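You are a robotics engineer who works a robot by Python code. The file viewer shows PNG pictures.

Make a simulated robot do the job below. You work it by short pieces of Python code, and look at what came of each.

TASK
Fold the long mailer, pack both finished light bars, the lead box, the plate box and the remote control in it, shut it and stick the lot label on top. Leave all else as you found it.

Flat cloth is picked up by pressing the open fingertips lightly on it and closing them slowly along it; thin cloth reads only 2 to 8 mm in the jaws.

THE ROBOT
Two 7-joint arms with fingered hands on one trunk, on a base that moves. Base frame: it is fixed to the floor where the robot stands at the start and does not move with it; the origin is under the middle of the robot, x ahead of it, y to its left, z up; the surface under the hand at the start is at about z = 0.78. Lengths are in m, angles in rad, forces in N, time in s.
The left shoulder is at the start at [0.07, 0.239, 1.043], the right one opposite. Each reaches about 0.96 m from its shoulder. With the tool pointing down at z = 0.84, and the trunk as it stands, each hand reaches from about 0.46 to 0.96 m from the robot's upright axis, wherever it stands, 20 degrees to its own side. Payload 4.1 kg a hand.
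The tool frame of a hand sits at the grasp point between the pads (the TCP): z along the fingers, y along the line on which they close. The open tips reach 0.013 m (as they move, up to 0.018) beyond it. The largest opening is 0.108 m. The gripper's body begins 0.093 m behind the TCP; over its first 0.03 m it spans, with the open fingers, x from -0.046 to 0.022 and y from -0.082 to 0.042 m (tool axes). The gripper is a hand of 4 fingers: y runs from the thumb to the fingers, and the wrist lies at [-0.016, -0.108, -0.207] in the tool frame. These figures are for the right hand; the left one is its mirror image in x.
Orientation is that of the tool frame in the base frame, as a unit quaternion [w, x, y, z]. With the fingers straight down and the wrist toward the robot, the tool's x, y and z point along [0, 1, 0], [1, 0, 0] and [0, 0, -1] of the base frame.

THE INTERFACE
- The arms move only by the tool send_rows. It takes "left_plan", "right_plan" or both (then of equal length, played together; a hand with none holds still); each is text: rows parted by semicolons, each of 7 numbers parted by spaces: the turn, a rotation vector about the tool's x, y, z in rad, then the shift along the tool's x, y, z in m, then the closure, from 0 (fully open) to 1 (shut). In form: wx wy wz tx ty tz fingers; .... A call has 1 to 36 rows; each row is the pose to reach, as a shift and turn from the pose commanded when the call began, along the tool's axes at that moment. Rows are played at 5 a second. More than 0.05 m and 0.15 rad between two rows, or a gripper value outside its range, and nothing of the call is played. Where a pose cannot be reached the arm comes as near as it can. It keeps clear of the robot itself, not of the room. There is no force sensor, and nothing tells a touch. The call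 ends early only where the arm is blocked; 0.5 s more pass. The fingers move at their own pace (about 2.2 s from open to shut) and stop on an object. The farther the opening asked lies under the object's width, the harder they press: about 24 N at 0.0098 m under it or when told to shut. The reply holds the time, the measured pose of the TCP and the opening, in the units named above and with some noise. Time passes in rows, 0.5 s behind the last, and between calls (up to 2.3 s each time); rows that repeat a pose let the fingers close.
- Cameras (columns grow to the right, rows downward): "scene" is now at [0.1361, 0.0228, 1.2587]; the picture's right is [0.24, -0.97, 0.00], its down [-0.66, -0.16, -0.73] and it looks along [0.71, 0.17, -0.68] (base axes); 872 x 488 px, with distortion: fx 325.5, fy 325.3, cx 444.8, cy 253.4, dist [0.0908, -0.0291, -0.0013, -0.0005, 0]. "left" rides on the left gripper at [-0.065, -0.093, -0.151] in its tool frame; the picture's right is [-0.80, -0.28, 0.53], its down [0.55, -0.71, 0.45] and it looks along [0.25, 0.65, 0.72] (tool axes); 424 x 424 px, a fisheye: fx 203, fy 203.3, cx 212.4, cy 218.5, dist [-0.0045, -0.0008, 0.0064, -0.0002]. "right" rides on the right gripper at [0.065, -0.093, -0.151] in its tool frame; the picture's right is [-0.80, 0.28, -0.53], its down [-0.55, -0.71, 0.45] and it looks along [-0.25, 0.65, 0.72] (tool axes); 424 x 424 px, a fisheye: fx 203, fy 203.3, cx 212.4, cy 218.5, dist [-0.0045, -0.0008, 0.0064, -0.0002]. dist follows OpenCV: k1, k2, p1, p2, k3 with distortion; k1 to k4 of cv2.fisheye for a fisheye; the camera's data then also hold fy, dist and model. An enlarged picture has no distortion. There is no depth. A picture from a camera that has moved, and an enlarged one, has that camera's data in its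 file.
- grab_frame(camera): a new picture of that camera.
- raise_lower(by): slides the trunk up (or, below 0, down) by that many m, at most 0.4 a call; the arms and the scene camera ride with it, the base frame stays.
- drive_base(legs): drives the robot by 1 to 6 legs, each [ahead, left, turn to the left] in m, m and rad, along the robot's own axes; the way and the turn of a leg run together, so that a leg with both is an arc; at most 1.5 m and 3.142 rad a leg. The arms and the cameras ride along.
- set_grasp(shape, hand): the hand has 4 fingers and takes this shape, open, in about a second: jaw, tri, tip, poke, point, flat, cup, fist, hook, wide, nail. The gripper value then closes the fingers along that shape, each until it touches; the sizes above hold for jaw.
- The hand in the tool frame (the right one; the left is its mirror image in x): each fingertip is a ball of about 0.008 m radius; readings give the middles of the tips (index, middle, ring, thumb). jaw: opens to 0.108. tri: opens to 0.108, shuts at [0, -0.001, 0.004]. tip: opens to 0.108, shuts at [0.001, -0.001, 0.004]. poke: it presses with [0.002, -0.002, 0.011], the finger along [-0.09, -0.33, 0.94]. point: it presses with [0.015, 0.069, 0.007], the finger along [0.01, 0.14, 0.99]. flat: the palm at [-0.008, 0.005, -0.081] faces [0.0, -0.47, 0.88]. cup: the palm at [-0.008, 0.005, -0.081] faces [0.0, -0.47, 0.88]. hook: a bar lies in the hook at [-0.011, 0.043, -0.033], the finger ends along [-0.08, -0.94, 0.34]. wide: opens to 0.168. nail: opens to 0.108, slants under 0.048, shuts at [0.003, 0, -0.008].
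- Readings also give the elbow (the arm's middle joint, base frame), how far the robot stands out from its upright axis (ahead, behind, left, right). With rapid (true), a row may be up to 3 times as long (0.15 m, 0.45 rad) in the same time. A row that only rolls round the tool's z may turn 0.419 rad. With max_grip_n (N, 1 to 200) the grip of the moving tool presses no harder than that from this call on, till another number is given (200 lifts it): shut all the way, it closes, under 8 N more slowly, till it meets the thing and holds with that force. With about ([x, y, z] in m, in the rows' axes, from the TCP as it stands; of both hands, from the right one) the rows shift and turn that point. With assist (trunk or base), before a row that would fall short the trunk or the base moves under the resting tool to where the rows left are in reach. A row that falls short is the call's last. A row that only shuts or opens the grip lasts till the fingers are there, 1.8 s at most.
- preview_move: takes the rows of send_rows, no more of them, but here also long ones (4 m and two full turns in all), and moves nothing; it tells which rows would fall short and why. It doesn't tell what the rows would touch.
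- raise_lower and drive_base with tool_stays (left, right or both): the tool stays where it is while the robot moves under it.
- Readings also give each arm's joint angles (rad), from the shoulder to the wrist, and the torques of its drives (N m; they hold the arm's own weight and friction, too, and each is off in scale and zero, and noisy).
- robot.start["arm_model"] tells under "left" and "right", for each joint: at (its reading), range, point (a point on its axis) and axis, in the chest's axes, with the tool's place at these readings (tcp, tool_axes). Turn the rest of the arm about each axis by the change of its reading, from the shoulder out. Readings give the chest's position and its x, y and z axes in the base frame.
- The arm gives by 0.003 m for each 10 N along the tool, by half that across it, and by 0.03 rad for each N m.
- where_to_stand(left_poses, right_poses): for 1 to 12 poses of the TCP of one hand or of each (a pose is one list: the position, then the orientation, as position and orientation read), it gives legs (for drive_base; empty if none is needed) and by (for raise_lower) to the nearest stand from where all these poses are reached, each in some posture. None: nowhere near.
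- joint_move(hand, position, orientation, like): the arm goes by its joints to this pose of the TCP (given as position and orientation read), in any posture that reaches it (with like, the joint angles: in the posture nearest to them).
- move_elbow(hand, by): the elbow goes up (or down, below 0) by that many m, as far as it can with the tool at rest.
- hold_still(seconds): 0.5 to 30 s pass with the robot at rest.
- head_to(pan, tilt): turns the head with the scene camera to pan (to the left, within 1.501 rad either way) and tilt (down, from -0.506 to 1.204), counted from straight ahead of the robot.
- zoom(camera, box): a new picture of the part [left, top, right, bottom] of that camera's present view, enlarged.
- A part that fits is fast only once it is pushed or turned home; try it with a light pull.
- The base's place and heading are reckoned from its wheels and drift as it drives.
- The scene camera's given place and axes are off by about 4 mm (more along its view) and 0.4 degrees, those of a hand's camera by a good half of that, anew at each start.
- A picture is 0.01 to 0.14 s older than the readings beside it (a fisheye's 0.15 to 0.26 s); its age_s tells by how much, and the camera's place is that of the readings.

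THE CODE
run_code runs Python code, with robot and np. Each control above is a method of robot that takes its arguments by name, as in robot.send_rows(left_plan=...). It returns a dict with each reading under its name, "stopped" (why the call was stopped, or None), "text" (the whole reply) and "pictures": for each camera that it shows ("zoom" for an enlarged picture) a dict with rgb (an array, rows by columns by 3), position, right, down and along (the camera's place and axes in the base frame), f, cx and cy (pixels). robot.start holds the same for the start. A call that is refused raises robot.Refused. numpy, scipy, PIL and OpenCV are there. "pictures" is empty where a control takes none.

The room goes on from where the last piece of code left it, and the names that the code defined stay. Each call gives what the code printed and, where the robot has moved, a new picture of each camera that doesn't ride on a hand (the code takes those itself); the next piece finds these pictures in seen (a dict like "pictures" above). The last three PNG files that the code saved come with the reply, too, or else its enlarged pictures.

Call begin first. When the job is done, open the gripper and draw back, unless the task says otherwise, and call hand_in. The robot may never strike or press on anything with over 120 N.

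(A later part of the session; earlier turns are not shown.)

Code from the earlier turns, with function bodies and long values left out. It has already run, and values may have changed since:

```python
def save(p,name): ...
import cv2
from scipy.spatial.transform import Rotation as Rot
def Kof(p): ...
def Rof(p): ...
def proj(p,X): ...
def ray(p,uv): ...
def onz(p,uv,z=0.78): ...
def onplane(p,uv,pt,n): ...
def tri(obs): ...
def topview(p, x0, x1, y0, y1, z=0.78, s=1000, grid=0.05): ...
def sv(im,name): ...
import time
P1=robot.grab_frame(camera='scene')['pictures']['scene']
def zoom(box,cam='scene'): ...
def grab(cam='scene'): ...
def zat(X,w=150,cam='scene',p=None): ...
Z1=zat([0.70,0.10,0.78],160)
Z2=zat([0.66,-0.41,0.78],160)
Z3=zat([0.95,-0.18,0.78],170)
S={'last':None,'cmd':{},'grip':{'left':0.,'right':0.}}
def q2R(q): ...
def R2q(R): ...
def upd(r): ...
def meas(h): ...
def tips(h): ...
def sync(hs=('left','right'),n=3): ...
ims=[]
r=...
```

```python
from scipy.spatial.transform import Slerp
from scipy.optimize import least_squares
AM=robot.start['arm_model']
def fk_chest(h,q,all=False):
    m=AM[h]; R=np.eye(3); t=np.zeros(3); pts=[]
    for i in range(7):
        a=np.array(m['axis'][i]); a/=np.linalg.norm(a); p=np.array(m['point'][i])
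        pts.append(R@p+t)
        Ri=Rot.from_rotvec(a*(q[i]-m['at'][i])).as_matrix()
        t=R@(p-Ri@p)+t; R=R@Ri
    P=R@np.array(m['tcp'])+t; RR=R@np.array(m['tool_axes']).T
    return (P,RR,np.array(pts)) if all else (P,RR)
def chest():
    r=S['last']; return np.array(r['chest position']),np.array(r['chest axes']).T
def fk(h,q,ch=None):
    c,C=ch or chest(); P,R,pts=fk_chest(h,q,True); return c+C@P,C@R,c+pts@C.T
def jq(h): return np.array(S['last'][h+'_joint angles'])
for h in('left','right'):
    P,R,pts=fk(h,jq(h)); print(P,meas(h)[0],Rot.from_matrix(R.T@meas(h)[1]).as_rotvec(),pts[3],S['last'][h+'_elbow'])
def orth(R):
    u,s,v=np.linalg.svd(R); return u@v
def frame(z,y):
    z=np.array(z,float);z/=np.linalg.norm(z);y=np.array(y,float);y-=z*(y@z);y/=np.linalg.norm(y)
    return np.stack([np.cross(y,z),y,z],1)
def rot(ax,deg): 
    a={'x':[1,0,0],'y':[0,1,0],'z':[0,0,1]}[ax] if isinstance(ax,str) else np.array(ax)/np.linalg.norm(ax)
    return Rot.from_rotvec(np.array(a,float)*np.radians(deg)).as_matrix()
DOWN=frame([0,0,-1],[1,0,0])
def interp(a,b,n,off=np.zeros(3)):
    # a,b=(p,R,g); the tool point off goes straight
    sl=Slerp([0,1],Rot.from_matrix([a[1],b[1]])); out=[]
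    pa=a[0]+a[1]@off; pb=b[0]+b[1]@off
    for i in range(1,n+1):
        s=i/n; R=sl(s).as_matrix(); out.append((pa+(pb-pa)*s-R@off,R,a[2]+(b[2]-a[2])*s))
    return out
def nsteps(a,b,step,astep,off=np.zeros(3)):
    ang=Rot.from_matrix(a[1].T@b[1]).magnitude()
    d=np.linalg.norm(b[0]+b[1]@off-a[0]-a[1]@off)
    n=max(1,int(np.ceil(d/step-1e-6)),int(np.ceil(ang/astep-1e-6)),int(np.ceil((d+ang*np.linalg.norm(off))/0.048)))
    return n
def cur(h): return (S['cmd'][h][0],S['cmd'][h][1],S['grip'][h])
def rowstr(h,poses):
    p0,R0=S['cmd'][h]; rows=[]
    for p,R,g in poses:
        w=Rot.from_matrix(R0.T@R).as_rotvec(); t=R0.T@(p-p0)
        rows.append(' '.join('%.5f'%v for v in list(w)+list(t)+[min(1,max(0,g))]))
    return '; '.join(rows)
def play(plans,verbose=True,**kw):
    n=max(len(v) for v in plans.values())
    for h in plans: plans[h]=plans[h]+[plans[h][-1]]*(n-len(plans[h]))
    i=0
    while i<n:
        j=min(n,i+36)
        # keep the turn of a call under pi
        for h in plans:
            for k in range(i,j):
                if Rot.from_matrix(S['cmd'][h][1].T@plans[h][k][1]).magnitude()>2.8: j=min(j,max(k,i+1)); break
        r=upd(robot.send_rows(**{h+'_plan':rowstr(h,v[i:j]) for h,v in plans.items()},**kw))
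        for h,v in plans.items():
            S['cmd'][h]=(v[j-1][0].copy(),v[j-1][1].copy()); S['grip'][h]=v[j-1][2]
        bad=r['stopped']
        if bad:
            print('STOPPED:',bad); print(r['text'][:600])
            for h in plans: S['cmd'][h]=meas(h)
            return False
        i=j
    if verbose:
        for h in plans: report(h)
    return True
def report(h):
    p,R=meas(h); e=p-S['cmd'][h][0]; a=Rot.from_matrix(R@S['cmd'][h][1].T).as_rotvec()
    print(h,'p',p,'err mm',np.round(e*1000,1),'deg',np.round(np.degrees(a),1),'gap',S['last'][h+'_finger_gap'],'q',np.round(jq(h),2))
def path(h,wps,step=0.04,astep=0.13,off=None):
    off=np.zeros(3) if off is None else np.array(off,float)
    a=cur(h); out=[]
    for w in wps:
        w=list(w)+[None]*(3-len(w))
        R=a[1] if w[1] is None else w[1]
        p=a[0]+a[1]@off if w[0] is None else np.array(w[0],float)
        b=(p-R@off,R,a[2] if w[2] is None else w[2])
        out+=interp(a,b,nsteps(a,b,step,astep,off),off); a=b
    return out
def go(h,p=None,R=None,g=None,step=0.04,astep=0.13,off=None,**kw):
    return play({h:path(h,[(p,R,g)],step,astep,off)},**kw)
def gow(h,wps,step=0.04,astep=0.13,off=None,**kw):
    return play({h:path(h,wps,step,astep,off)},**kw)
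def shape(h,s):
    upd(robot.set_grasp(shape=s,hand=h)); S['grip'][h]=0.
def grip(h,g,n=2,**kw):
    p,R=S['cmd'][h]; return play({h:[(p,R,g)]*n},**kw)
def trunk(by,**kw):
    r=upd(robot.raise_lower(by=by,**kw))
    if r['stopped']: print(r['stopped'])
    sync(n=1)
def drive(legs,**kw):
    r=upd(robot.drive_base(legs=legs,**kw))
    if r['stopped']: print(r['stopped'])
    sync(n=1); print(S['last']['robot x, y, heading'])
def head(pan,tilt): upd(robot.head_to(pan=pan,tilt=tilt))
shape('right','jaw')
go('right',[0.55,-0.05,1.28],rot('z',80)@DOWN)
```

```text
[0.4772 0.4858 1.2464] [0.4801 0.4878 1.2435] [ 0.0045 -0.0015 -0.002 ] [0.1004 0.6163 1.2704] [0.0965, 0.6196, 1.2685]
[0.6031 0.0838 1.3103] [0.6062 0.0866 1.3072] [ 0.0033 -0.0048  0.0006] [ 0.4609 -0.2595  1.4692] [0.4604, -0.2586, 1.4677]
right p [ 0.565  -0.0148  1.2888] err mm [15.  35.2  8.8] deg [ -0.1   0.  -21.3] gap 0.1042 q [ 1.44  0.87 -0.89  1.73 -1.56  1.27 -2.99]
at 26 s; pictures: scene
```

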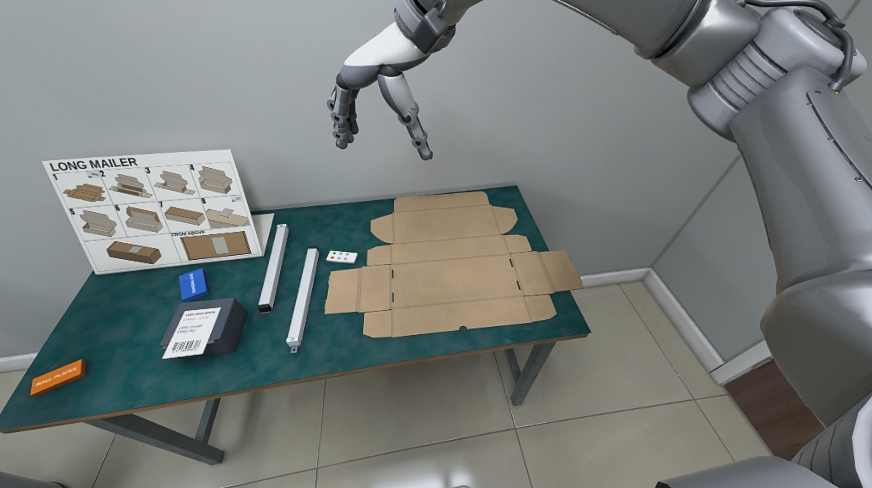

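```python
print(S['last']['text']); print([k for k in S['last']])
sync()
ims=[]
def shot(lbl):
    z=zat(meas('right')[0]+[0,0,0.06],300)
    im=z['rgb'][:,190:700].copy(); cv2.putText(im,lbl,(5,25),0,0.9,(255,0,0),2); ims.append(cv2.resize(im,(382,366)))
for sh,gs in [('jaw',[0,0.5,1]),('tip',[1]),('nail',[0.6,0.8,1]),('poke',[0]),('point',[0]),('flat',[0]),('hook',[0]),('wide',[0])]:
    shape('right',sh)
    for g in gs:
        if g: grip('right',g,n=3,verbose=False)
        print(sh,g,S['last']['right_fingertips'],S['last']['right_finger_gap']); shot('%s %.1f'%(sh,g))
sv(np.vstack([np.hstack(ims[i:i+4]) for i in (0,4,8)]),'a.png')
```

```text
time_s: 25.9
left_position: [0.4801, 0.4879, 1.2435]
left_orientation: [0.0, 0.707, 0.708, -0.001]
left_finger_gap: 0.1078
left_shape: jaw
left_fingertips: [[-0.0088, 0.0609, 0.0039], [0.0092, 0.0616, 0.0041], [0.0278, 0.062, -0.0004], [0.0067, -0.0608, 0.0023]]
left_joint angles: [0.005, 1.349, 0.459, 2.302, 1.307, -1.546, 0.618]
left_joint torques: [7.9, 14.12, 10.25, 0.09, -1.07, 0.69, 0.03]
left_elbow: [0.0991, 0.6175, 1.2696]
right_position: [0.565, -0.0148, 1.2888]
right_orientation: [0.0, 0.27, 0.963, -0.001]
right_finger_gap: 0.1042
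right_shape: jaw
right_fingertips: [[0.0088, 0.0617, 0.0031], [-0.0103, 0.0612, 0.0054], [-0.0275, 0.0618, -0.0001], [-0.0079, -0.0605, 0.0022]]
right_joint angles: [1.438, 0.869, -0.892, 1.728, -1.56, 1.271, -2.991]
right_joint torques: [21.93, 4.83, 10.3, -0.05, 1.05, -0.43, 0.05]
right_elbow: [0.4253, -0.4153, 1.3903]
right hand out of reach, approached as far as the arm can: row 9 (row 9: joint 7 at its end (1 is at the shoulder); short by 0.013 m and 0.122 rad)
right joints allow a turn about the tool's z of: [6.283, 0.0]
trunk travel left (down, up): [-0.85, 0.09]
robot x, y, heading: [0.0016, -0.0017, 0.001]
stands out: [0.635, 0.289, 0.696, 0.494]
chest position: [0.0049, 0.0013, 1.3397]
chest axes: [[1.0, 0.0, -0.0034], [0.0, 1.0, -0.0014], [0.0034, 0.0014, 1.0]]
head pan, tilt: [-0.201, 0.85]
['stopped', 'text', 'time_s', 'left_position', 'left_orientation', 'left_finger_gap', 'left_shape', 'left_fingertips', 'left_joint angles', 'left_joint torques', 'left_elbow', 'right_position', 'right_orientation', 'right_finger_gap', 'right_shape', 'right_fingertips', 'right_joint angles', 'right_joint torques', 'right_elbow', 'right hand out of reach, approached as far as the arm can', "right joints allow a turn about the tool's z of", 'trunk travel left (down, up)', 'robot x, y, heading', 'stands out', 'chest position', 'chest axes', 'head pan, tilt', 'pictures']
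jaw 0 [[0.0088, 0.0617, 0.0031], [-0.0103, 0.0612, 0.0054], [-0.0275, 0.0618, -0.0001], [-0.0079, -0.0605, 0.0022]] 0.1042
jaw 0.5 [[0.0078, 0.0338, 0.0044], [-0.01, 0.0348, 0.0049], [-0.0266, 0.0357, 0.0], [-0.003, -0.0363, 0.0025]] 0.0543
jaw 1 [[0.0099, 0.0034, 0.0036], [-0.0102, 0.0016, 0.0033], [-0.0269, 0.0054, 0.0006], [0.0018, -0.0038, 0.0015]] 0.0
tip 1 [[0.0022, 0.002, 0.0044], [-0.0094, -0.0046, -0.0548], [-0.0263, -0.009, -0.0632], [0.0006, -0.0072, 0.0027]] 0.0001
nail 0.6 [[-0.0001, 0.0291, -0.0061], [-0.009, -0.0043, -0.0504], [-0.0271, -0.0084, -0.0598], [-0.001, -0.03, -0.0088]] 0.0429
nail 0.8 [[0.0013, 0.0186, -0.0074], [-0.0096, -0.0043, -0.0504], [-0.027, -0.0083, -0.0586], [0.0003, -0.0204, -0.0085]] 0.0214
nail 1 [[0.0033, 0.0063, -0.0075], [-0.009, -0.0041, -0.057], [-0.0262, -0.0084, -0.065], [0.0035, -0.0042, -0.0088]] 0.0002
poke 0 [[0.0024, 0.004, 0.0038], [-0.0103, -0.0029, -0.0474], [-0.0267, -0.0081, -0.0551], [0.0072, 0.0012, -0.042]] 0.0002
point 0 [[0.015, 0.0703, -0.0016], [-0.0109, -0.0073, -0.0578], [-0.0268, -0.0111, -0.0631], [0.0109, 0.038, -0.0291]] 0.0002
flat 0 [[0.013, 0.102, -0.0248], [-0.0124, 0.1064, -0.0128], [-0.0346, 0.0959, -0.0151], [0.0143, 0.0517, -0.0291]] 0.1036
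hook 0 [[0.0099, 0.0531, -0.0133], [-0.0104, 0.0413, -0.0097], [-0.0306, 0.0367, -0.0159], [0.013, 0.0483, -0.0251]] 0.0397
wide 0 [[0.0078, 0.0891, -0.0185], [-0.01, 0.088, -0.0167], [-0.0279, 0.0869, -0.0191], [-0.0094, -0.0762, -0.0049]] 0.1513
at 52 s; pictures: scene, a.png
```

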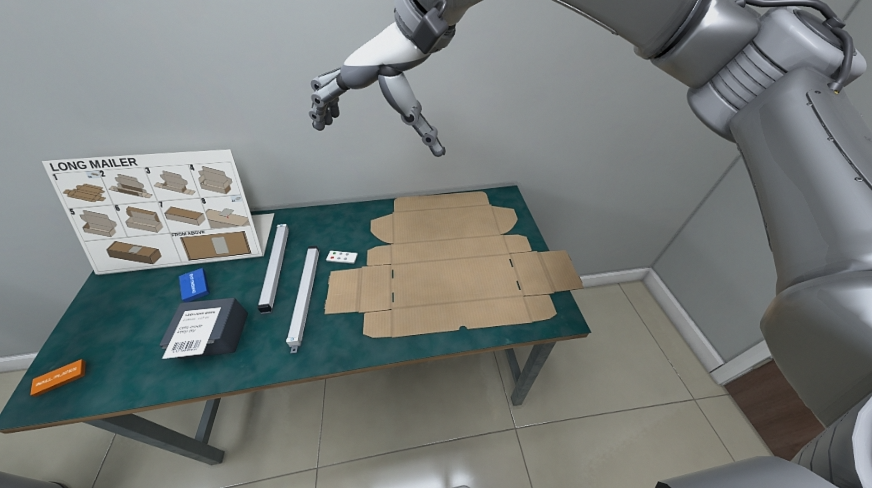

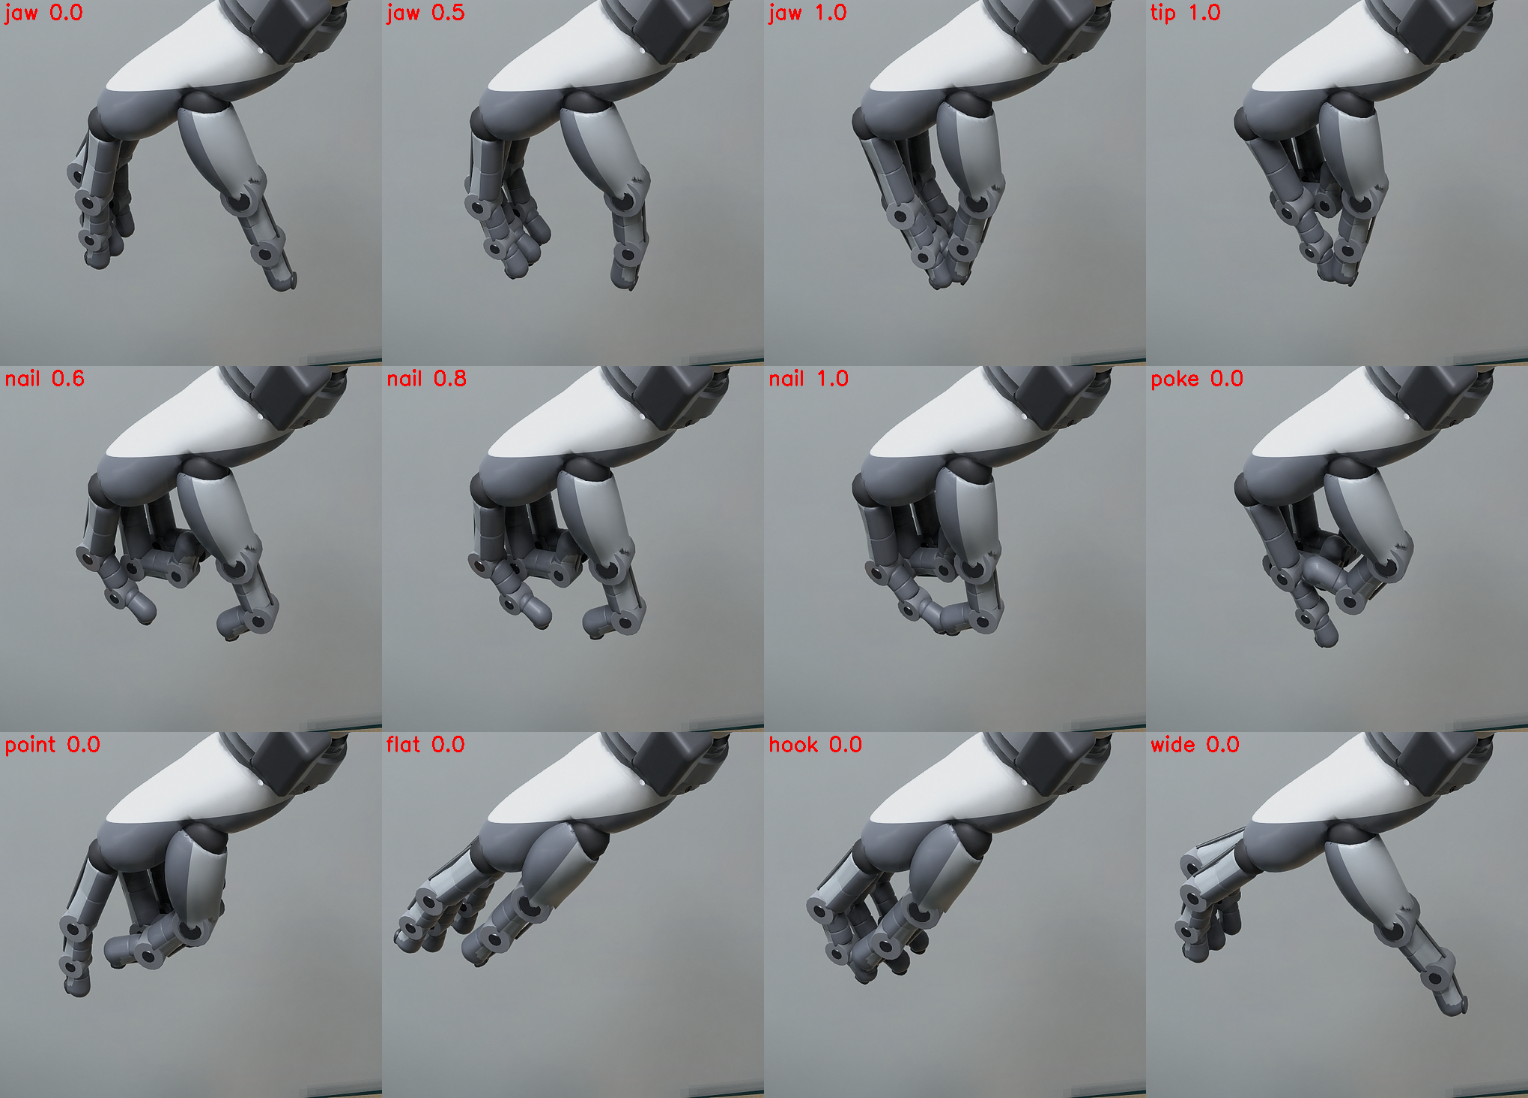

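```python
LIM={h:np.array(AM[h]['range']) for h in AM}
def ik(h,p,R,q0,ch=None,wq=0.02,wl=0.0,qpref=None):
    lo,hi=LIM[h][:,0]+0.03,LIM[h][:,1]-0.03
    qp=np.array(q0 if qpref is None else qpref)
    def f(q):
        P,RR,_=fk(h,q,ch)
        return np.r_[(P-p)*10,Rot.from_matrix(RR@R.T).as_rotvec()*2,wq*(q-qp)*0.2]
    s=least_squares(f,np.clip(q0,lo+1e-3,hi-1e-3),bounds=(lo,hi),xtol=1e-5,ftol=1e-6,max_nfev=60)
    e=f(s.x); return s.x,np.linalg.norm(e[:3])/10,np.linalg.norm(e[3:6])/2
def margin(h,q): return np.minimum(q-LIM[h][:,0],LIM[h][:,1]-q)
def iks(h,p,R,n=16,ch=None,seed=0):
    rng=np.random.default_rng(seed); out=[]
    for i in range(n):
        q0=np.array([rng.uniform(-.3,1.6),rng.uniform(.3,1.4),rng.uniform(-1,1),rng.uniform(1,2.2),rng.uniform(-2.5,2.5),rng.uniform(-1.7,1.7),rng.uniform(-2.5,2.5)])
        q,ep,ea=ik(h,p,R,q0,ch)
        if ep<0.002 and ea<0.01: out.append(q)
    out.sort(key=lambda q:-margin(h,q).min())
    return out
def shortinfo(r):
    return [(k,r[k]) for k in r if ('out of reach' in k or 'short' in k or 'block' in k or 'backed' in k)]
KNOWN=set(robot.start.keys())|{'pictures','text','stopped'}
def extra(r): return {k:v for k,v in r.items() if k not in KNOWN}
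def play(plans,verbose=True,**kw):
    n=max(len(v) for v in plans.values())
    for h in plans: plans[h]=plans[h]+[plans[h][-1]]*(n-len(plans[h]))
    i=0
    while i<n:
        j=min(n,i+36)
        for h in plans:
            for k in range(i,j):
                if Rot.from_matrix(S['cmd'][h][1].T@plans[h][k][1]).magnitude()>2.8: j=min(j,max(k,i+1)); break
        r=upd(robot.send_rows(**{h+'_plan':rowstr(h,v[i:j]) for h,v in plans.items()},**kw))
        for h,v in plans.items():
            S['cmd'][h]=(v[j-1][0].copy(),v[j-1][1].copy()); S['grip'][h]=v[j-1][2]
        ex=extra(r)
        if r['stopped'] or shortinfo(r):
            print('STOPPED:',r['stopped'],ex)
            for h in plans: report(h); S['cmd'][h]=meas(h)
            raise RuntimeError('move fell short')
        elif ex and verbose: print(ex)
        i=j
    if verbose:
        for h in plans: report(h)
    return True
def jmove(h,p,R,like=None):
    kw={} if like is None else {'like':[float(v) for v in like]}
    r=upd(robot.joint_move(hand=h,position=[float(v) for v in p],orientation=R2q(R),**kw))
    S['cmd'][h]=(np.array(p,float),R.copy())
    if r['stopped'] or extra(r): print(r['stopped'],extra(r))
    report(h)
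    if r['stopped']: S['cmd'][h]=meas(h); raise RuntimeError('stopped')
def prev(h,poses):
    r=robot.preview_move(**{h+'_plan':rowstr(h,poses)}); return r['text']
shape('right','jaw')
t=time.time()
Rp=rot('y',-25)@DOWN
for q in iks('right',np.array([0.5,-0.45,1.3]),Rp): print(q,margin('right',q).min(),fk('right',q)[2][3])
print(time.time()-t)
```

```text
[ 0.694   2.2881 -0.8025  2.1557 -1.7449  0.2644 -2.3576] 0.27757410653006964 [ 0.0162 -0.5475  1.5626]
[ 2.1041  0.2101  1.8635  2.2019 -1.0008 -1.767  -1.9154] 0.24010205791375272 [ 0.4253 -0.1714  1.5491]
[-0.032   1.2757  0.6862  2.1323 -1.9214  1.2718 -2.7704] 0.23157531284507904 [ 0.0889 -0.6125  1.2468]
[ 0.553   2.3399 -0.7098  2.1508 -1.7706  0.1938 -2.283 ] 0.22572710992591727 [ 0.0219 -0.5321  1.5842]
[ 0.8469  2.2746 -1.1743  2.4286  0.2749 -0.339   1.744 ] 0.08468218799765159 [ 0.0031 -0.5587  1.5409]
[ 0.9337  2.2575 -1.2331  2.4463  0.3569 -0.3727  1.6481] 0.06695257417996014 [ 0.0012 -0.5643  1.5305]
[-0.353   1.4432  0.616   2.4724  0.9445 -1.0463  0.8824] 0.04090161592425634 [ 0.039  -0.622   1.3101]
[ 0.2766  0.9519  0.7408  2.1616 -2.0721  1.6671 -2.9715] 0.030425935508873625 [ 0.1794 -0.5589  1.1524]
[-0.168   1.3296  0.5464  2.4833  0.9702 -1.1971  0.7927] 0.030009598010932503 [ 0.0638 -0.6164  1.2625]
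[-0.1689  1.3301  0.5468  2.4833  0.9702 -1.1965  0.7931] 0.0300000000297862 [ 0.0636 -0.6164  1.2627]
2.650268793106079
at 53 s; pictures: scene
```

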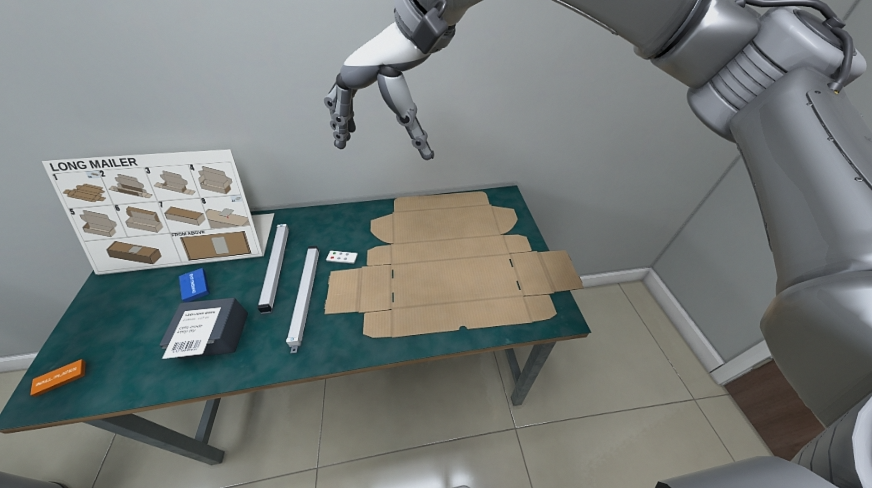

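```python
qn=np.array([0.005,1.347,0.452,2.304,1.302,-1.543,0.62])
P,R,_=fk('right',qn); print(P,R)
jmove('right',[0.52,-0.49,1.30],DOWN,like=qn)
go('left',[0.52,0.49,1.30],DOWN)
head(-0.2,0.85)
PA=grab()
ZA={k:zat(X,150,p=PA) for k,X in dict(L=[0.70,0.11,0.78],R=[0.66,-0.42,0.78],F=[0.58,-0.05,0.78],F2=[0.56,-0.28,0.78],B1=[0.95,-0.03,0.78],B2=[0.93,-0.33,0.78]).items()}
trunk(-0.36)
head(-0.2,0.6)
PB=grab()
ZB={k:zat(X,200,p=PB) for k,X in dict(L=[0.70,0.11,0.78],R=[0.66,-0.42,0.78],F=[0.58,-0.05,0.78],F2=[0.56,-0.28,0.78],B1=[0.95,-0.03,0.78],B2=[0.93,-0.33,0.78]).items()}
save(ZB['L'],'a.png');save(ZB['R'],'b.png');save(ZB['B1'],'c.png')
```

```text
[ 0.4783 -0.4864  1.2428] [[-0.0006  1.      0.0018]
 [ 1.      0.0006  0.0002]
 [ 0.0002  0.0018 -1.    ]]
right p [ 0.519  -0.4908  1.2999] err mm [-1.  -0.8 -0.1] deg [-0.1 -0.1  0.2] gap 0.1054 q [ 0.21  1.51  0.29  2.15  1.4  -1.49  0.62]
{"left joints allow a turn about the tool's z of": [2.094, -2.618]}
left p [0.5197 0.4886 1.3014] err mm [-0.3 -1.4  1.4] deg [-0.1  0.1  0.1] gap 0.1078 q [ 0.24  1.48  0.29  2.15  1.4  -1.52  0.62]
at 67 s; pictures: scene, a.png, b.png, c.png
```

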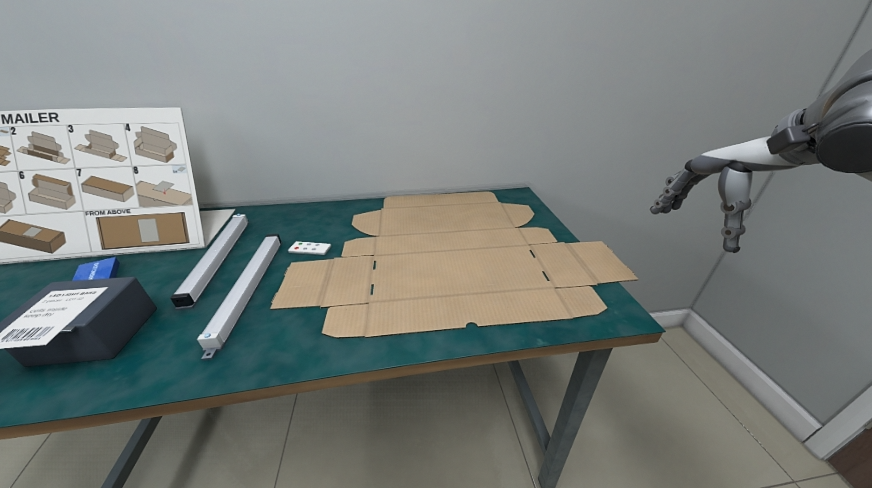

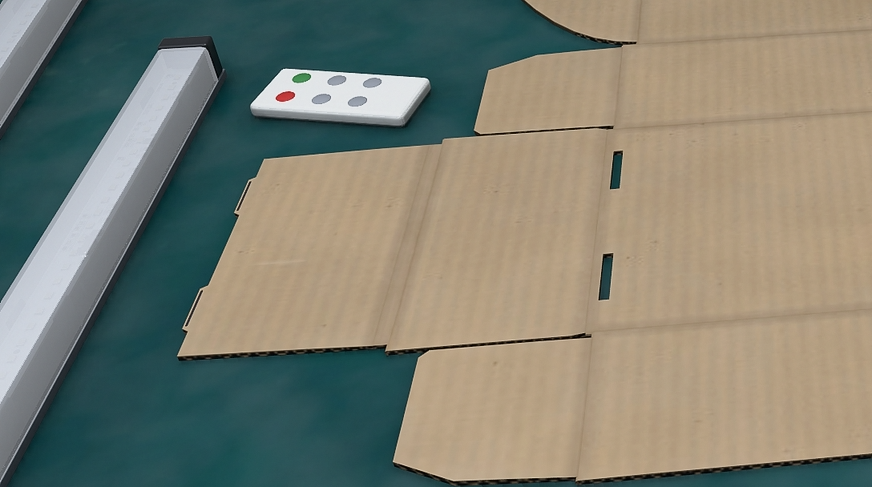

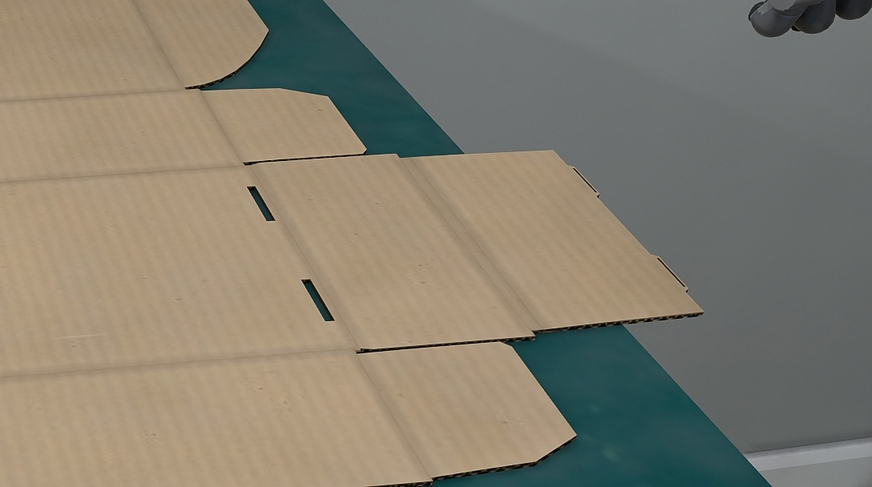

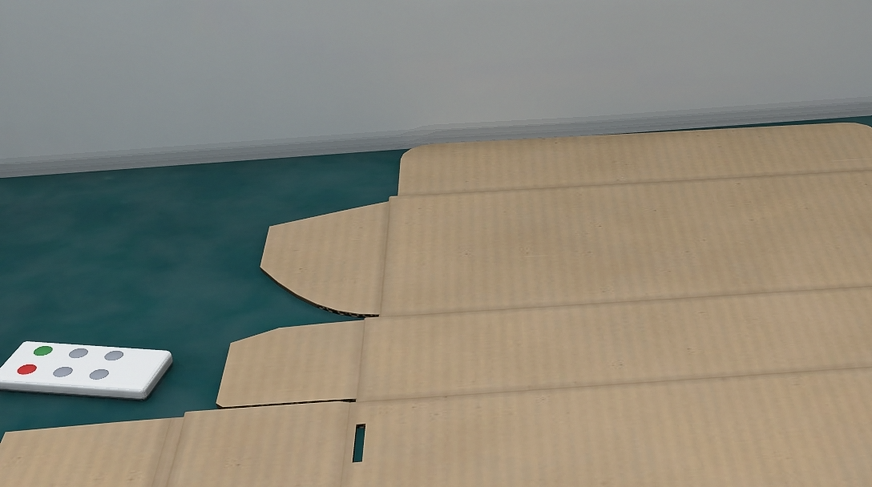

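```python
def patch(p,c,z,w=0.012,s=4000):
    return topview(p,c[0]-w,c[0]+w,c[1]-w,c[1]+w,z=z,s=s,grid=0).astype(np.float32)
def stereo(pa,pb,xy,z0=0.78,zs=np.arange(0.765,0.82,0.0005),w=0.012):
    uv=proj(pa,[xy[0],xy[1],z0])[0]; best=[]
    for z in zs:
        X=onz(pa,uv,z)[0]; a=patch(pa,X,z,w,2000)[...,0]; b=patch(pb,X,z,w+0.002,2000)[...,0]
        m=cv2.matchTemplate(b,a,cv2.TM_CCOEFF_NORMED); k=m.shape[0]//2
        best.append((m[k,:].max(),z,X,m[k,:].argmax()-k))
    b=max(best,key=lambda t:t[0]); return b
for k,xy in [('L',(0.642,0.207)),('L',(0.786,0.196)),('L',(0.628,0.119)),('L',(0.674,0.025)),('L',(0.725,0.02)),('L',(0.562,0.11)),('L',(0.79,0.09)),('L',(0.84,0.175)),
             ('R',(0.584,-0.508)),('R',(0.728,-0.52)),('R',(0.645,-0.333)),('R',(0.696,-0.338)),('R',(0.522,-0.40)),('F',(0.528,-0.143)),('B1',(0.985,0.07)),('B1',(1.08,-0.025)),('B2',(0.945,-0.428)),('B2',(1.06,-0.352))]:
    print(k,xy,stereo(ZA[k],ZB[k],xy))
```

```text
L (0.642, 0.207) (np.float32(0.9946122), np.float64(0.7804999999999983), array([0.6417, 0.2069, 0.7805]), np.int64(-2))
L (0.786, 0.196) (np.float32(0.9983433), np.float64(0.7824999999999981), array([0.7839, 0.1953, 0.7825]), np.int64(-1))
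L (0.628, 0.119) (np.float32(0.99211234), np.float64(0.7804999999999983), array([0.6277, 0.1189, 0.7805]), np.int64(-1))
L (0.674, 0.025) (np.float32(0.9877084), np.float64(0.7814999999999982), array([0.6729, 0.0249, 0.7815]), np.int64(0))
L (0.725, 0.02) (np.float32(0.98516905), np.float64(0.7824999999999981), array([0.7231, 0.0199, 0.7825]), np.int64(0))
L (0.562, 0.11) (np.float32(0.85660607), np.float64(0.765), array([0.5704, 0.1124, 0.765 ]), np.int64(-4))
L (0.79, 0.09) (np.float32(0.9949538), np.float64(0.782999999999998), array([0.7874, 0.0896, 0.783 ]), np.int64(0))
L (0.84, 0.175) (np.float32(0.97774553), np.float64(0.7889999999999974), array([0.8317, 0.1728, 0.789 ]), np.int64(-1))
R (0.584, -0.508) (np.float32(0.80610657), np.float64(0.783499999999998), array([ 0.5819, -0.5057,  0.7835]), np.int64(4))
R (0.728, -0.52) (np.float32(0.9614179), np.float64(0.7869999999999976), array([ 0.7226, -0.5154,  0.787 ]), np.int64(4))
R (0.645, -0.333) (np.float32(0.98429304), np.float64(0.7839999999999979), array([ 0.6423, -0.3313,  0.784 ]), np.int64(4))
R (0.696, -0.338) (np.float32(0.9926349), np.float64(0.7844999999999979), array([ 0.6927, -0.3361,  0.7845]), np.int64(4))
R (0.522, -0.4) (np.float32(0.8639315), np.float64(0.7849999999999978), array([ 0.5195, -0.3975,  0.785 ]), np.int64(4))
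F (0.528, -0.143) (np.float32(0.98748505), np.float64(0.7799999999999984), array([ 0.528, -0.143,  0.78 ]), np.int64(3))
B1 (0.985, 0.07) (np.float32(0.9922153), np.float64(0.7844999999999979), array([0.98  , 0.0695, 0.7845]), np.int64(0))
B1 (1.08, -0.025) (np.float32(0.9433079), np.float64(0.7844999999999979), array([ 1.0744, -0.0249,  0.7845]), np.int64(0))
B2 (0.945, -0.428) (np.float32(0.99484503), np.float64(0.7874999999999975), array([ 0.937 , -0.4239,  0.7875]), np.int64(4))
B2 (1.06, -0.352) (np.float32(0.9930892), np.float64(0.7879999999999975), array([ 1.0503, -0.3485,  0.788 ]), np.int64(3))
at 67 s; pictures: none, as the robot has not moved
```

```python
FE=[('L',(0.642,0.207)),('L',(0.786,0.196)),('L',(0.628,0.119)),('L',(0.674,0.025)),('L',(0.725,0.02)),('L',(0.79,0.09)),
    ('R',(0.728,-0.52)),('R',(0.645,-0.333)),('R',(0.696,-0.338)),('R',(0.522,-0.40)),('F',(0.530,-0.143)),('B1',(0.985,0.07)),('B1',(1.012,-0.008)),('B2',(0.945,-0.428)),('B2',(0.985,-0.355))]
REF=[patch(ZA[k],xy,0.782,0.010,3000)[...,0] for k,xy in FE]
OBS=[]
def collect():
    p=grab(); n=0
    for i,(k,xy) in enumerate(FE):
        uv=proj(p,[*xy,0.782])[0]
        if not(20<uv[0]<850 and 20<uv[1]<468): continue
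        z=zat([*xy,0.782],150,p=p)
        b=patch(z,xy,0.782,0.022,3000)[...,0]
        m=cv2.matchTemplate(b,REF[i],cv2.TM_CCOEFF_NORMED); r_,c_=np.unravel_index(m.argmax(),m.shape); k0=(m.shape[0]-1)/2; k1=(m.shape[1]-1)/2
        if m.max()<0.85: continue
        X=[xy[0]-(r_-k0)/3000,xy[1]-(c_-k1)/3000,0.782]
        OBS.append((i,{a:b for a,b in z.items() if a!='rgb'},proj(z,X)[0])); n+=1
    print(n,end=' ')
for pan,tilt in [(-0.2,0.6),(0.4,0.5),(-0.8,0.5),(-0.2,0.15),(-0.2,1.0)]:
    head(pan,tilt); collect()
trunk(0.36)
for pan,tilt in [(-0.2,0.85),(0.5,0.8),(-0.9,0.8),(-0.2,0.5),(-0.2,1.19)]:
    head(pan,tilt); collect()
def corr(p,c):
    q=dict(p); R=Rof(p); R2=Rot.from_rotvec(c[:3]).as_matrix()@R
    q['right'],q['down'],q['along']=R2; q['position']=p['position']+c[3:6]@R; return q
def resid(x):
    c=x[:6]; z=x[6]; xy=x[7:].reshape(-1,2); e=[]
    for i,p,uv in OBS:
        q=corr(p,c); X=np.r_[xy[i],z]; e+=list(np.cross(X-q['position'],ray(q,uv)[0])*1000)
    return np.r_[e,c[3:]/0.005]
x0=np.r_[np.zeros(6),0.782,np.array([f[1] for f in FE]).ravel()]
s=least_squares(resid,x0,loss='soft_l1'); print(np.sqrt(np.mean(resid(x0)**2)),np.sqrt(np.mean(resid(s.x)**2)))
print(np.degrees(s.x[:3]),s.x[3:7]); print(s.x[7:].reshape(-1,2))
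```

```text
15 13 12 10 15 15 14 14 14 15 1.9781062959179836 0.10045681017554617
[ 0.283  -0.2864 -0.4042] [-0.0019  0.0001  0.0068  0.783 ]
[[ 0.6395  0.2025]
 [ 0.7814  0.1902]
 [ 0.6248  0.1154]
 [ 0.6693  0.0223]
 [ 0.7196  0.017 ]
 [ 0.7843  0.0855]
 [ 0.7172 -0.5163]
 [ 0.6373 -0.3312]
 [ 0.6875 -0.3365]
 [ 0.5151 -0.3965]
 [ 0.5258 -0.1428]
 [ 0.9755  0.064 ]
 [ 1.0014 -0.0132]
 [ 0.9313 -0.4268]
 [ 0.971  -0.3551]]
at 87 s; pictures: scene, 284_zoom.png, 285_zoom.png, 286_zoom.png
```

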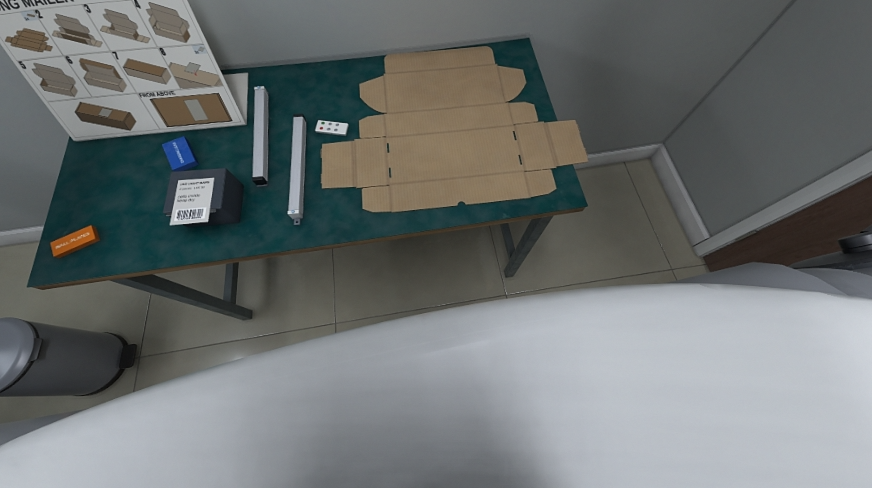

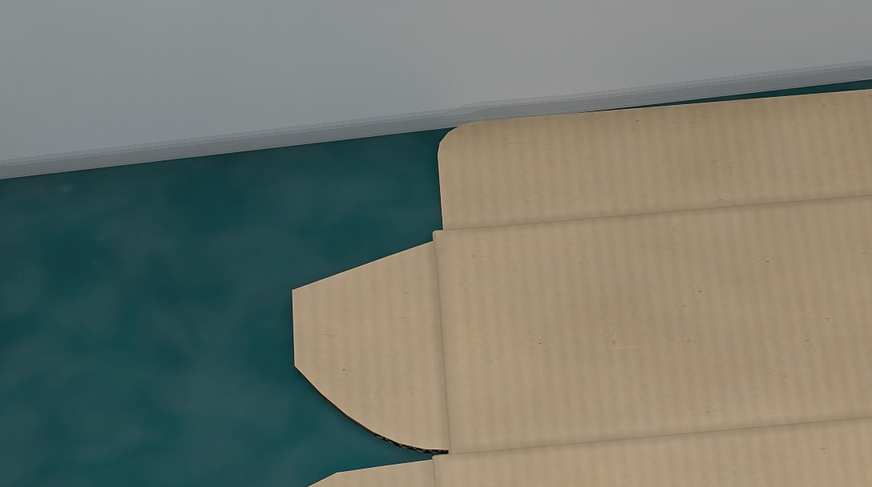

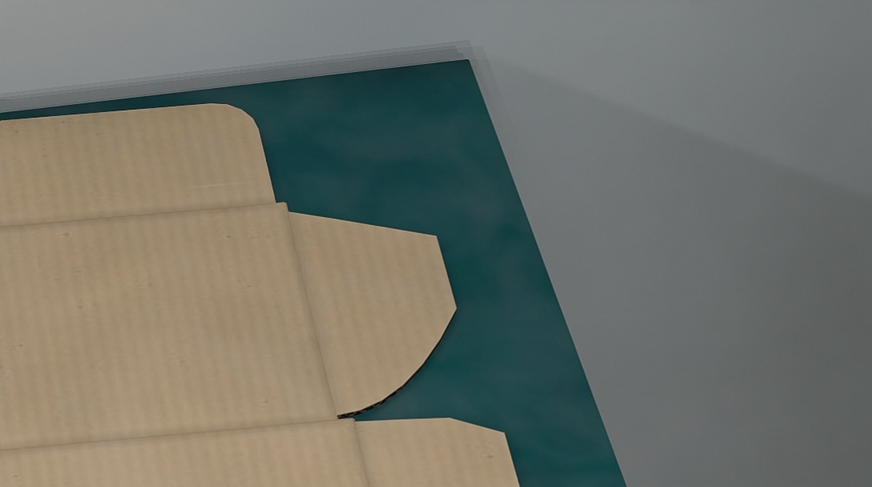

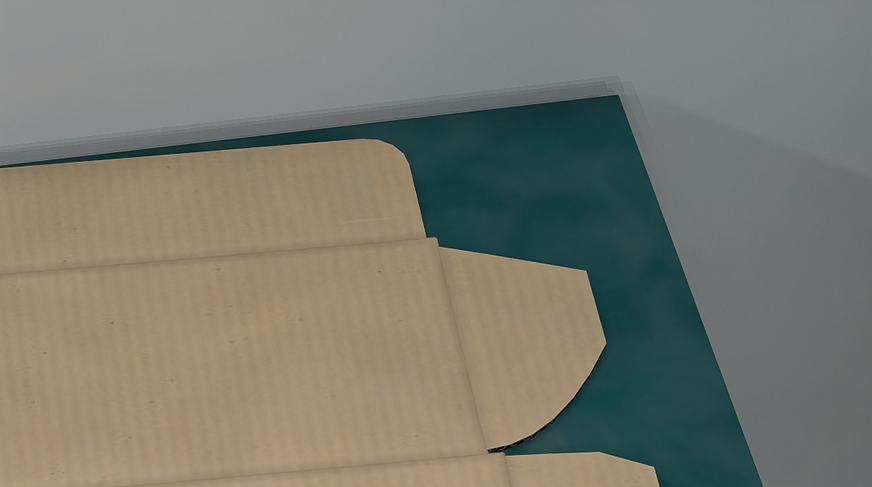

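```python
CAL={'scene':s.x[:6].copy(),'left':np.zeros(6),'right':np.zeros(6)}
def zoom(box,cam='scene'):
    return corr(robot.zoom(camera=cam,box=[int(round(b)) for b in box])['pictures']['zoom'],CAL[cam])
def grab(cam='scene'):
    return corr(robot.grab_frame(camera=cam)['pictures'][cam],CAL[cam])
def planeview(ps,o,U,V,u0,u1,v0,v1,s=2000,grid=0.02,lab=1):
    # picture: up=+U, left=+V ; ps: list of pictures, first has priority
    if isinstance(ps,dict): ps=[ps]
    H=int((u1-u0)*s);W=int((v1-v0)*s)
    vv,uu=np.meshgrid(v1-(np.arange(W)+.5)/s,u1-(np.arange(H)+.5)/s)
    X=np.array(o)+uu.ravel()[:,None]*np.array(U)+vv.ravel()[:,None]*np.array(V)
    im=np.zeros((H,W,3),np.uint8)
    for p in ps[::-1]:
        uv=proj(p,X).astype(np.float32); h_,w_=p['rgb'].shape[:2]
        ok=((uv[:,0]>1)&(uv[:,0]<w_-2)&(uv[:,1]>1)&(uv[:,1]<h_-2)).reshape(H,W)
        t=cv2.remap(p['rgb'],uv[:,0].reshape(H,W),uv[:,1].reshape(H,W),cv2.INTER_CUBIC); im[ok]=t[ok]
    if grid:
        us=np.arange(np.ceil(u0/grid),u1/grid)*grid; vs=np.arange(np.ceil(v0/grid),v1/grid)*grid
        for i,u in enumerate(us):
            r=int((u1-u)*s)
            if i%lab==0: cv2.putText(im,'%d'%round(u*1000),(2,r+4),0,0.38,(255,255,0),1)
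            for v in vs: cv2.circle(im,(int((v1-v)*s),r),1,(255,0,0),-1)
        for i,v in enumerate(vs):
            if i%lab==0: cv2.putText(im,'%d'%round(v*1000),(int((v1-v)*s)-12,12),0,0.35,(255,255,0),1)
    return im
ZAc=[corr(z,CAL['scene']) for z in ZA.values()]; PAc=corr(PA,CAL['scene'])
F=s.x[7:].reshape(-1,2)
c=(F[3]+F[4]+F[7]+F[8])/4; V=(F[3]+F[4]-F[7]-F[8]); V/=np.linalg.norm(V); U=np.array([V[1],-V[0]])
print(c,np.degrees(np.arctan2(U[1],U[0])))
B0=(np.r_[c,0.783],np.r_[U,0],np.r_[V,0])
sv(planeview(ZAc+[PAc],*B0,-0.18,0.42,-0.02,0.38,s=2200),'a.png')
sv(planeview(ZAc+[PAc],*B0,-0.18,0.42,-0.38,0.02,s=2200),'b.png')
sv(topview(PAc,0.4,1.2,-0.6,0.95,z=0.78,s=900),'c.png')
```

```text
[ 0.6784 -0.1571] -5.183219489871622
at 87 s; pictures: a.png, b.png, c.png
```

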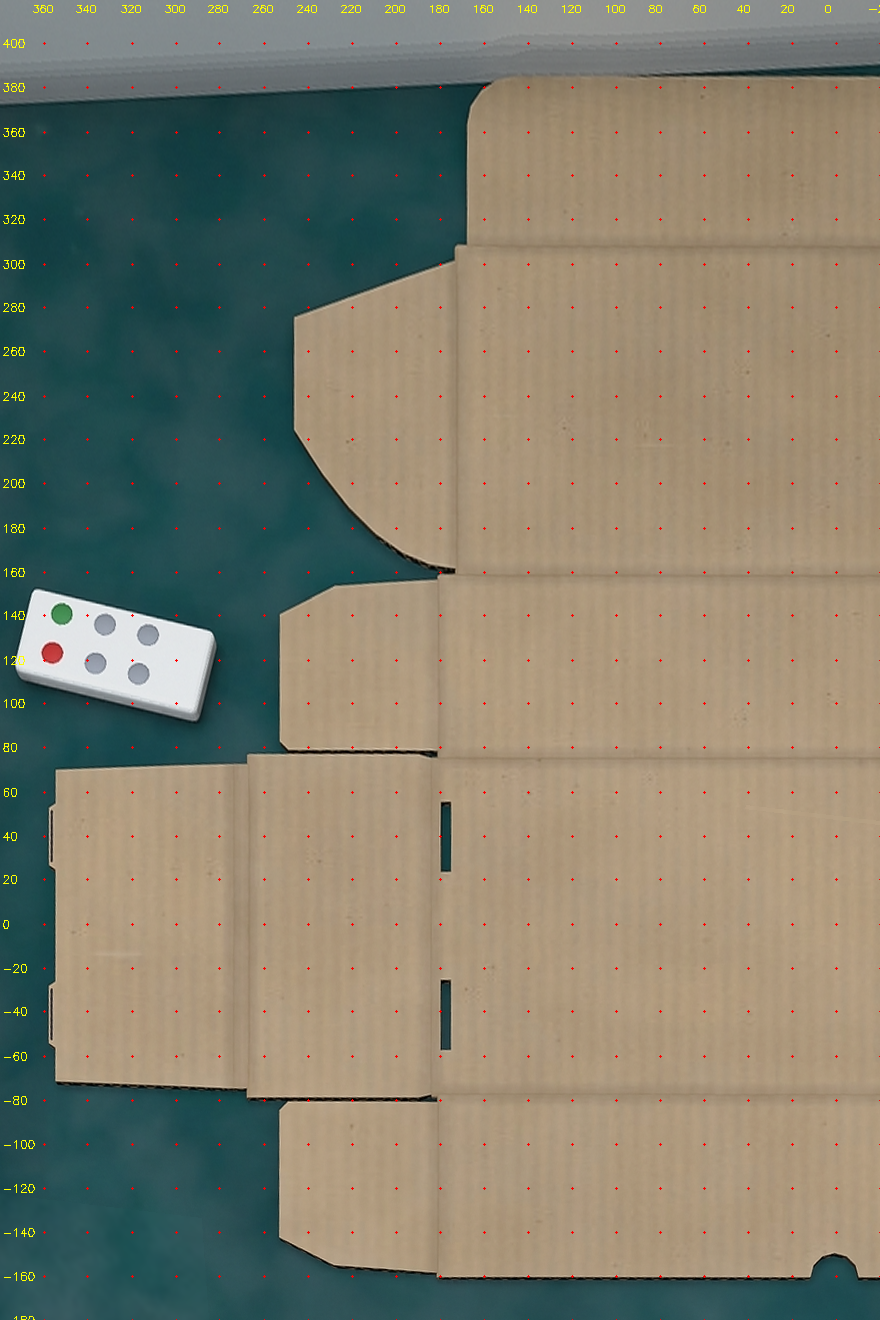

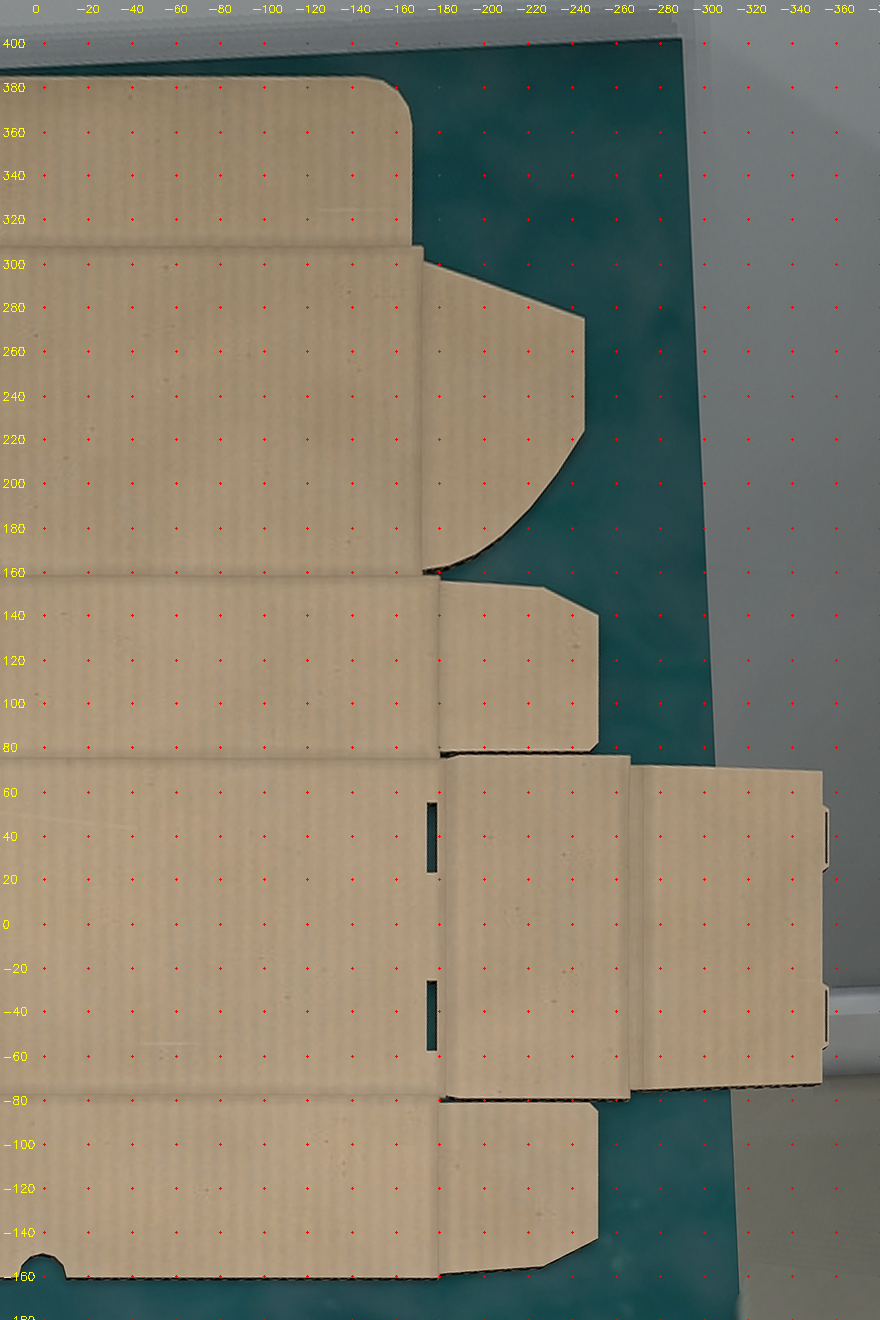

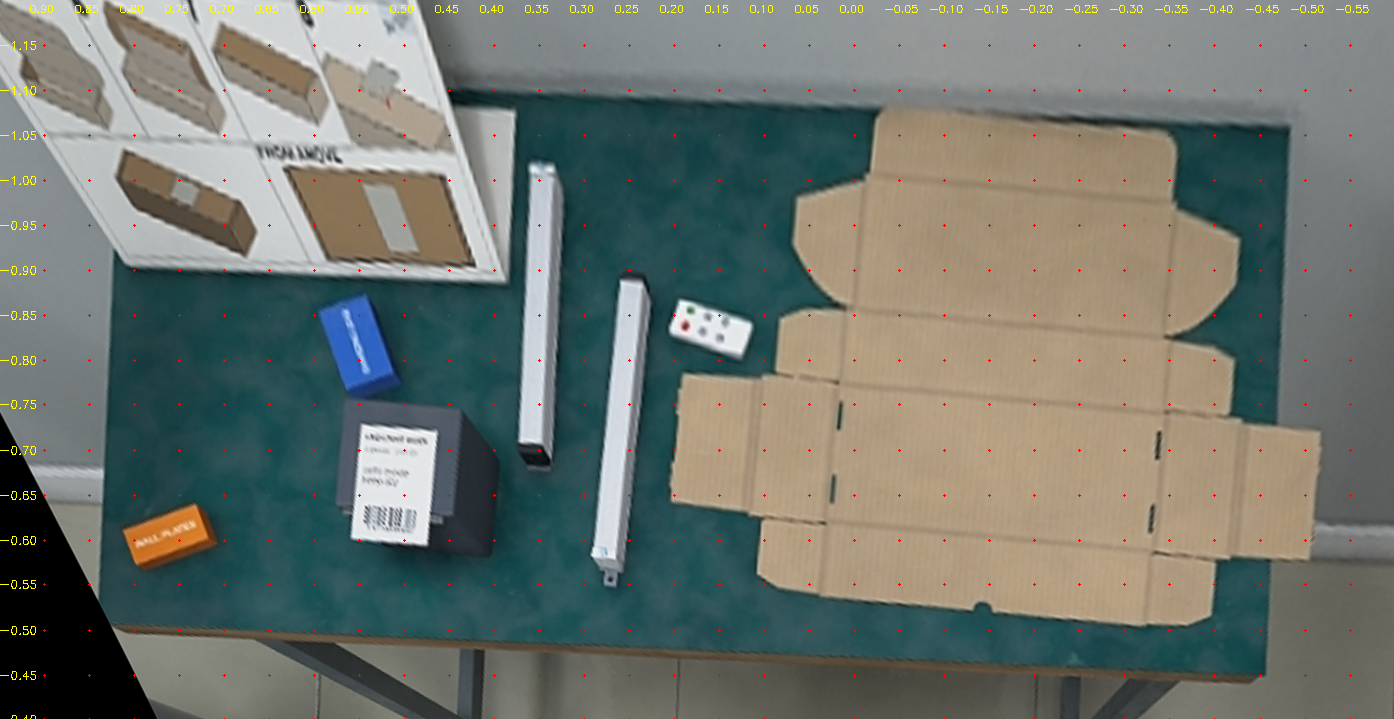

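```python
head(0,0.85)
drive([[-0.08,-0.25,0]])
trunk(-0.08)
print(S['last']['chest position'],S['last']['stands out'])
P=grab()
sv(topview(P,0.35,1.15,-0.7,0.4,z=0.783,s=1000),'a.png')
```

```text
[-0.0727, -0.2461, 0.0]
[-0.0733, -0.2462, 1.2627] [0.602, 0.289, 0.693, 0.693]
at 93 s; pictures: scene, a.png
```

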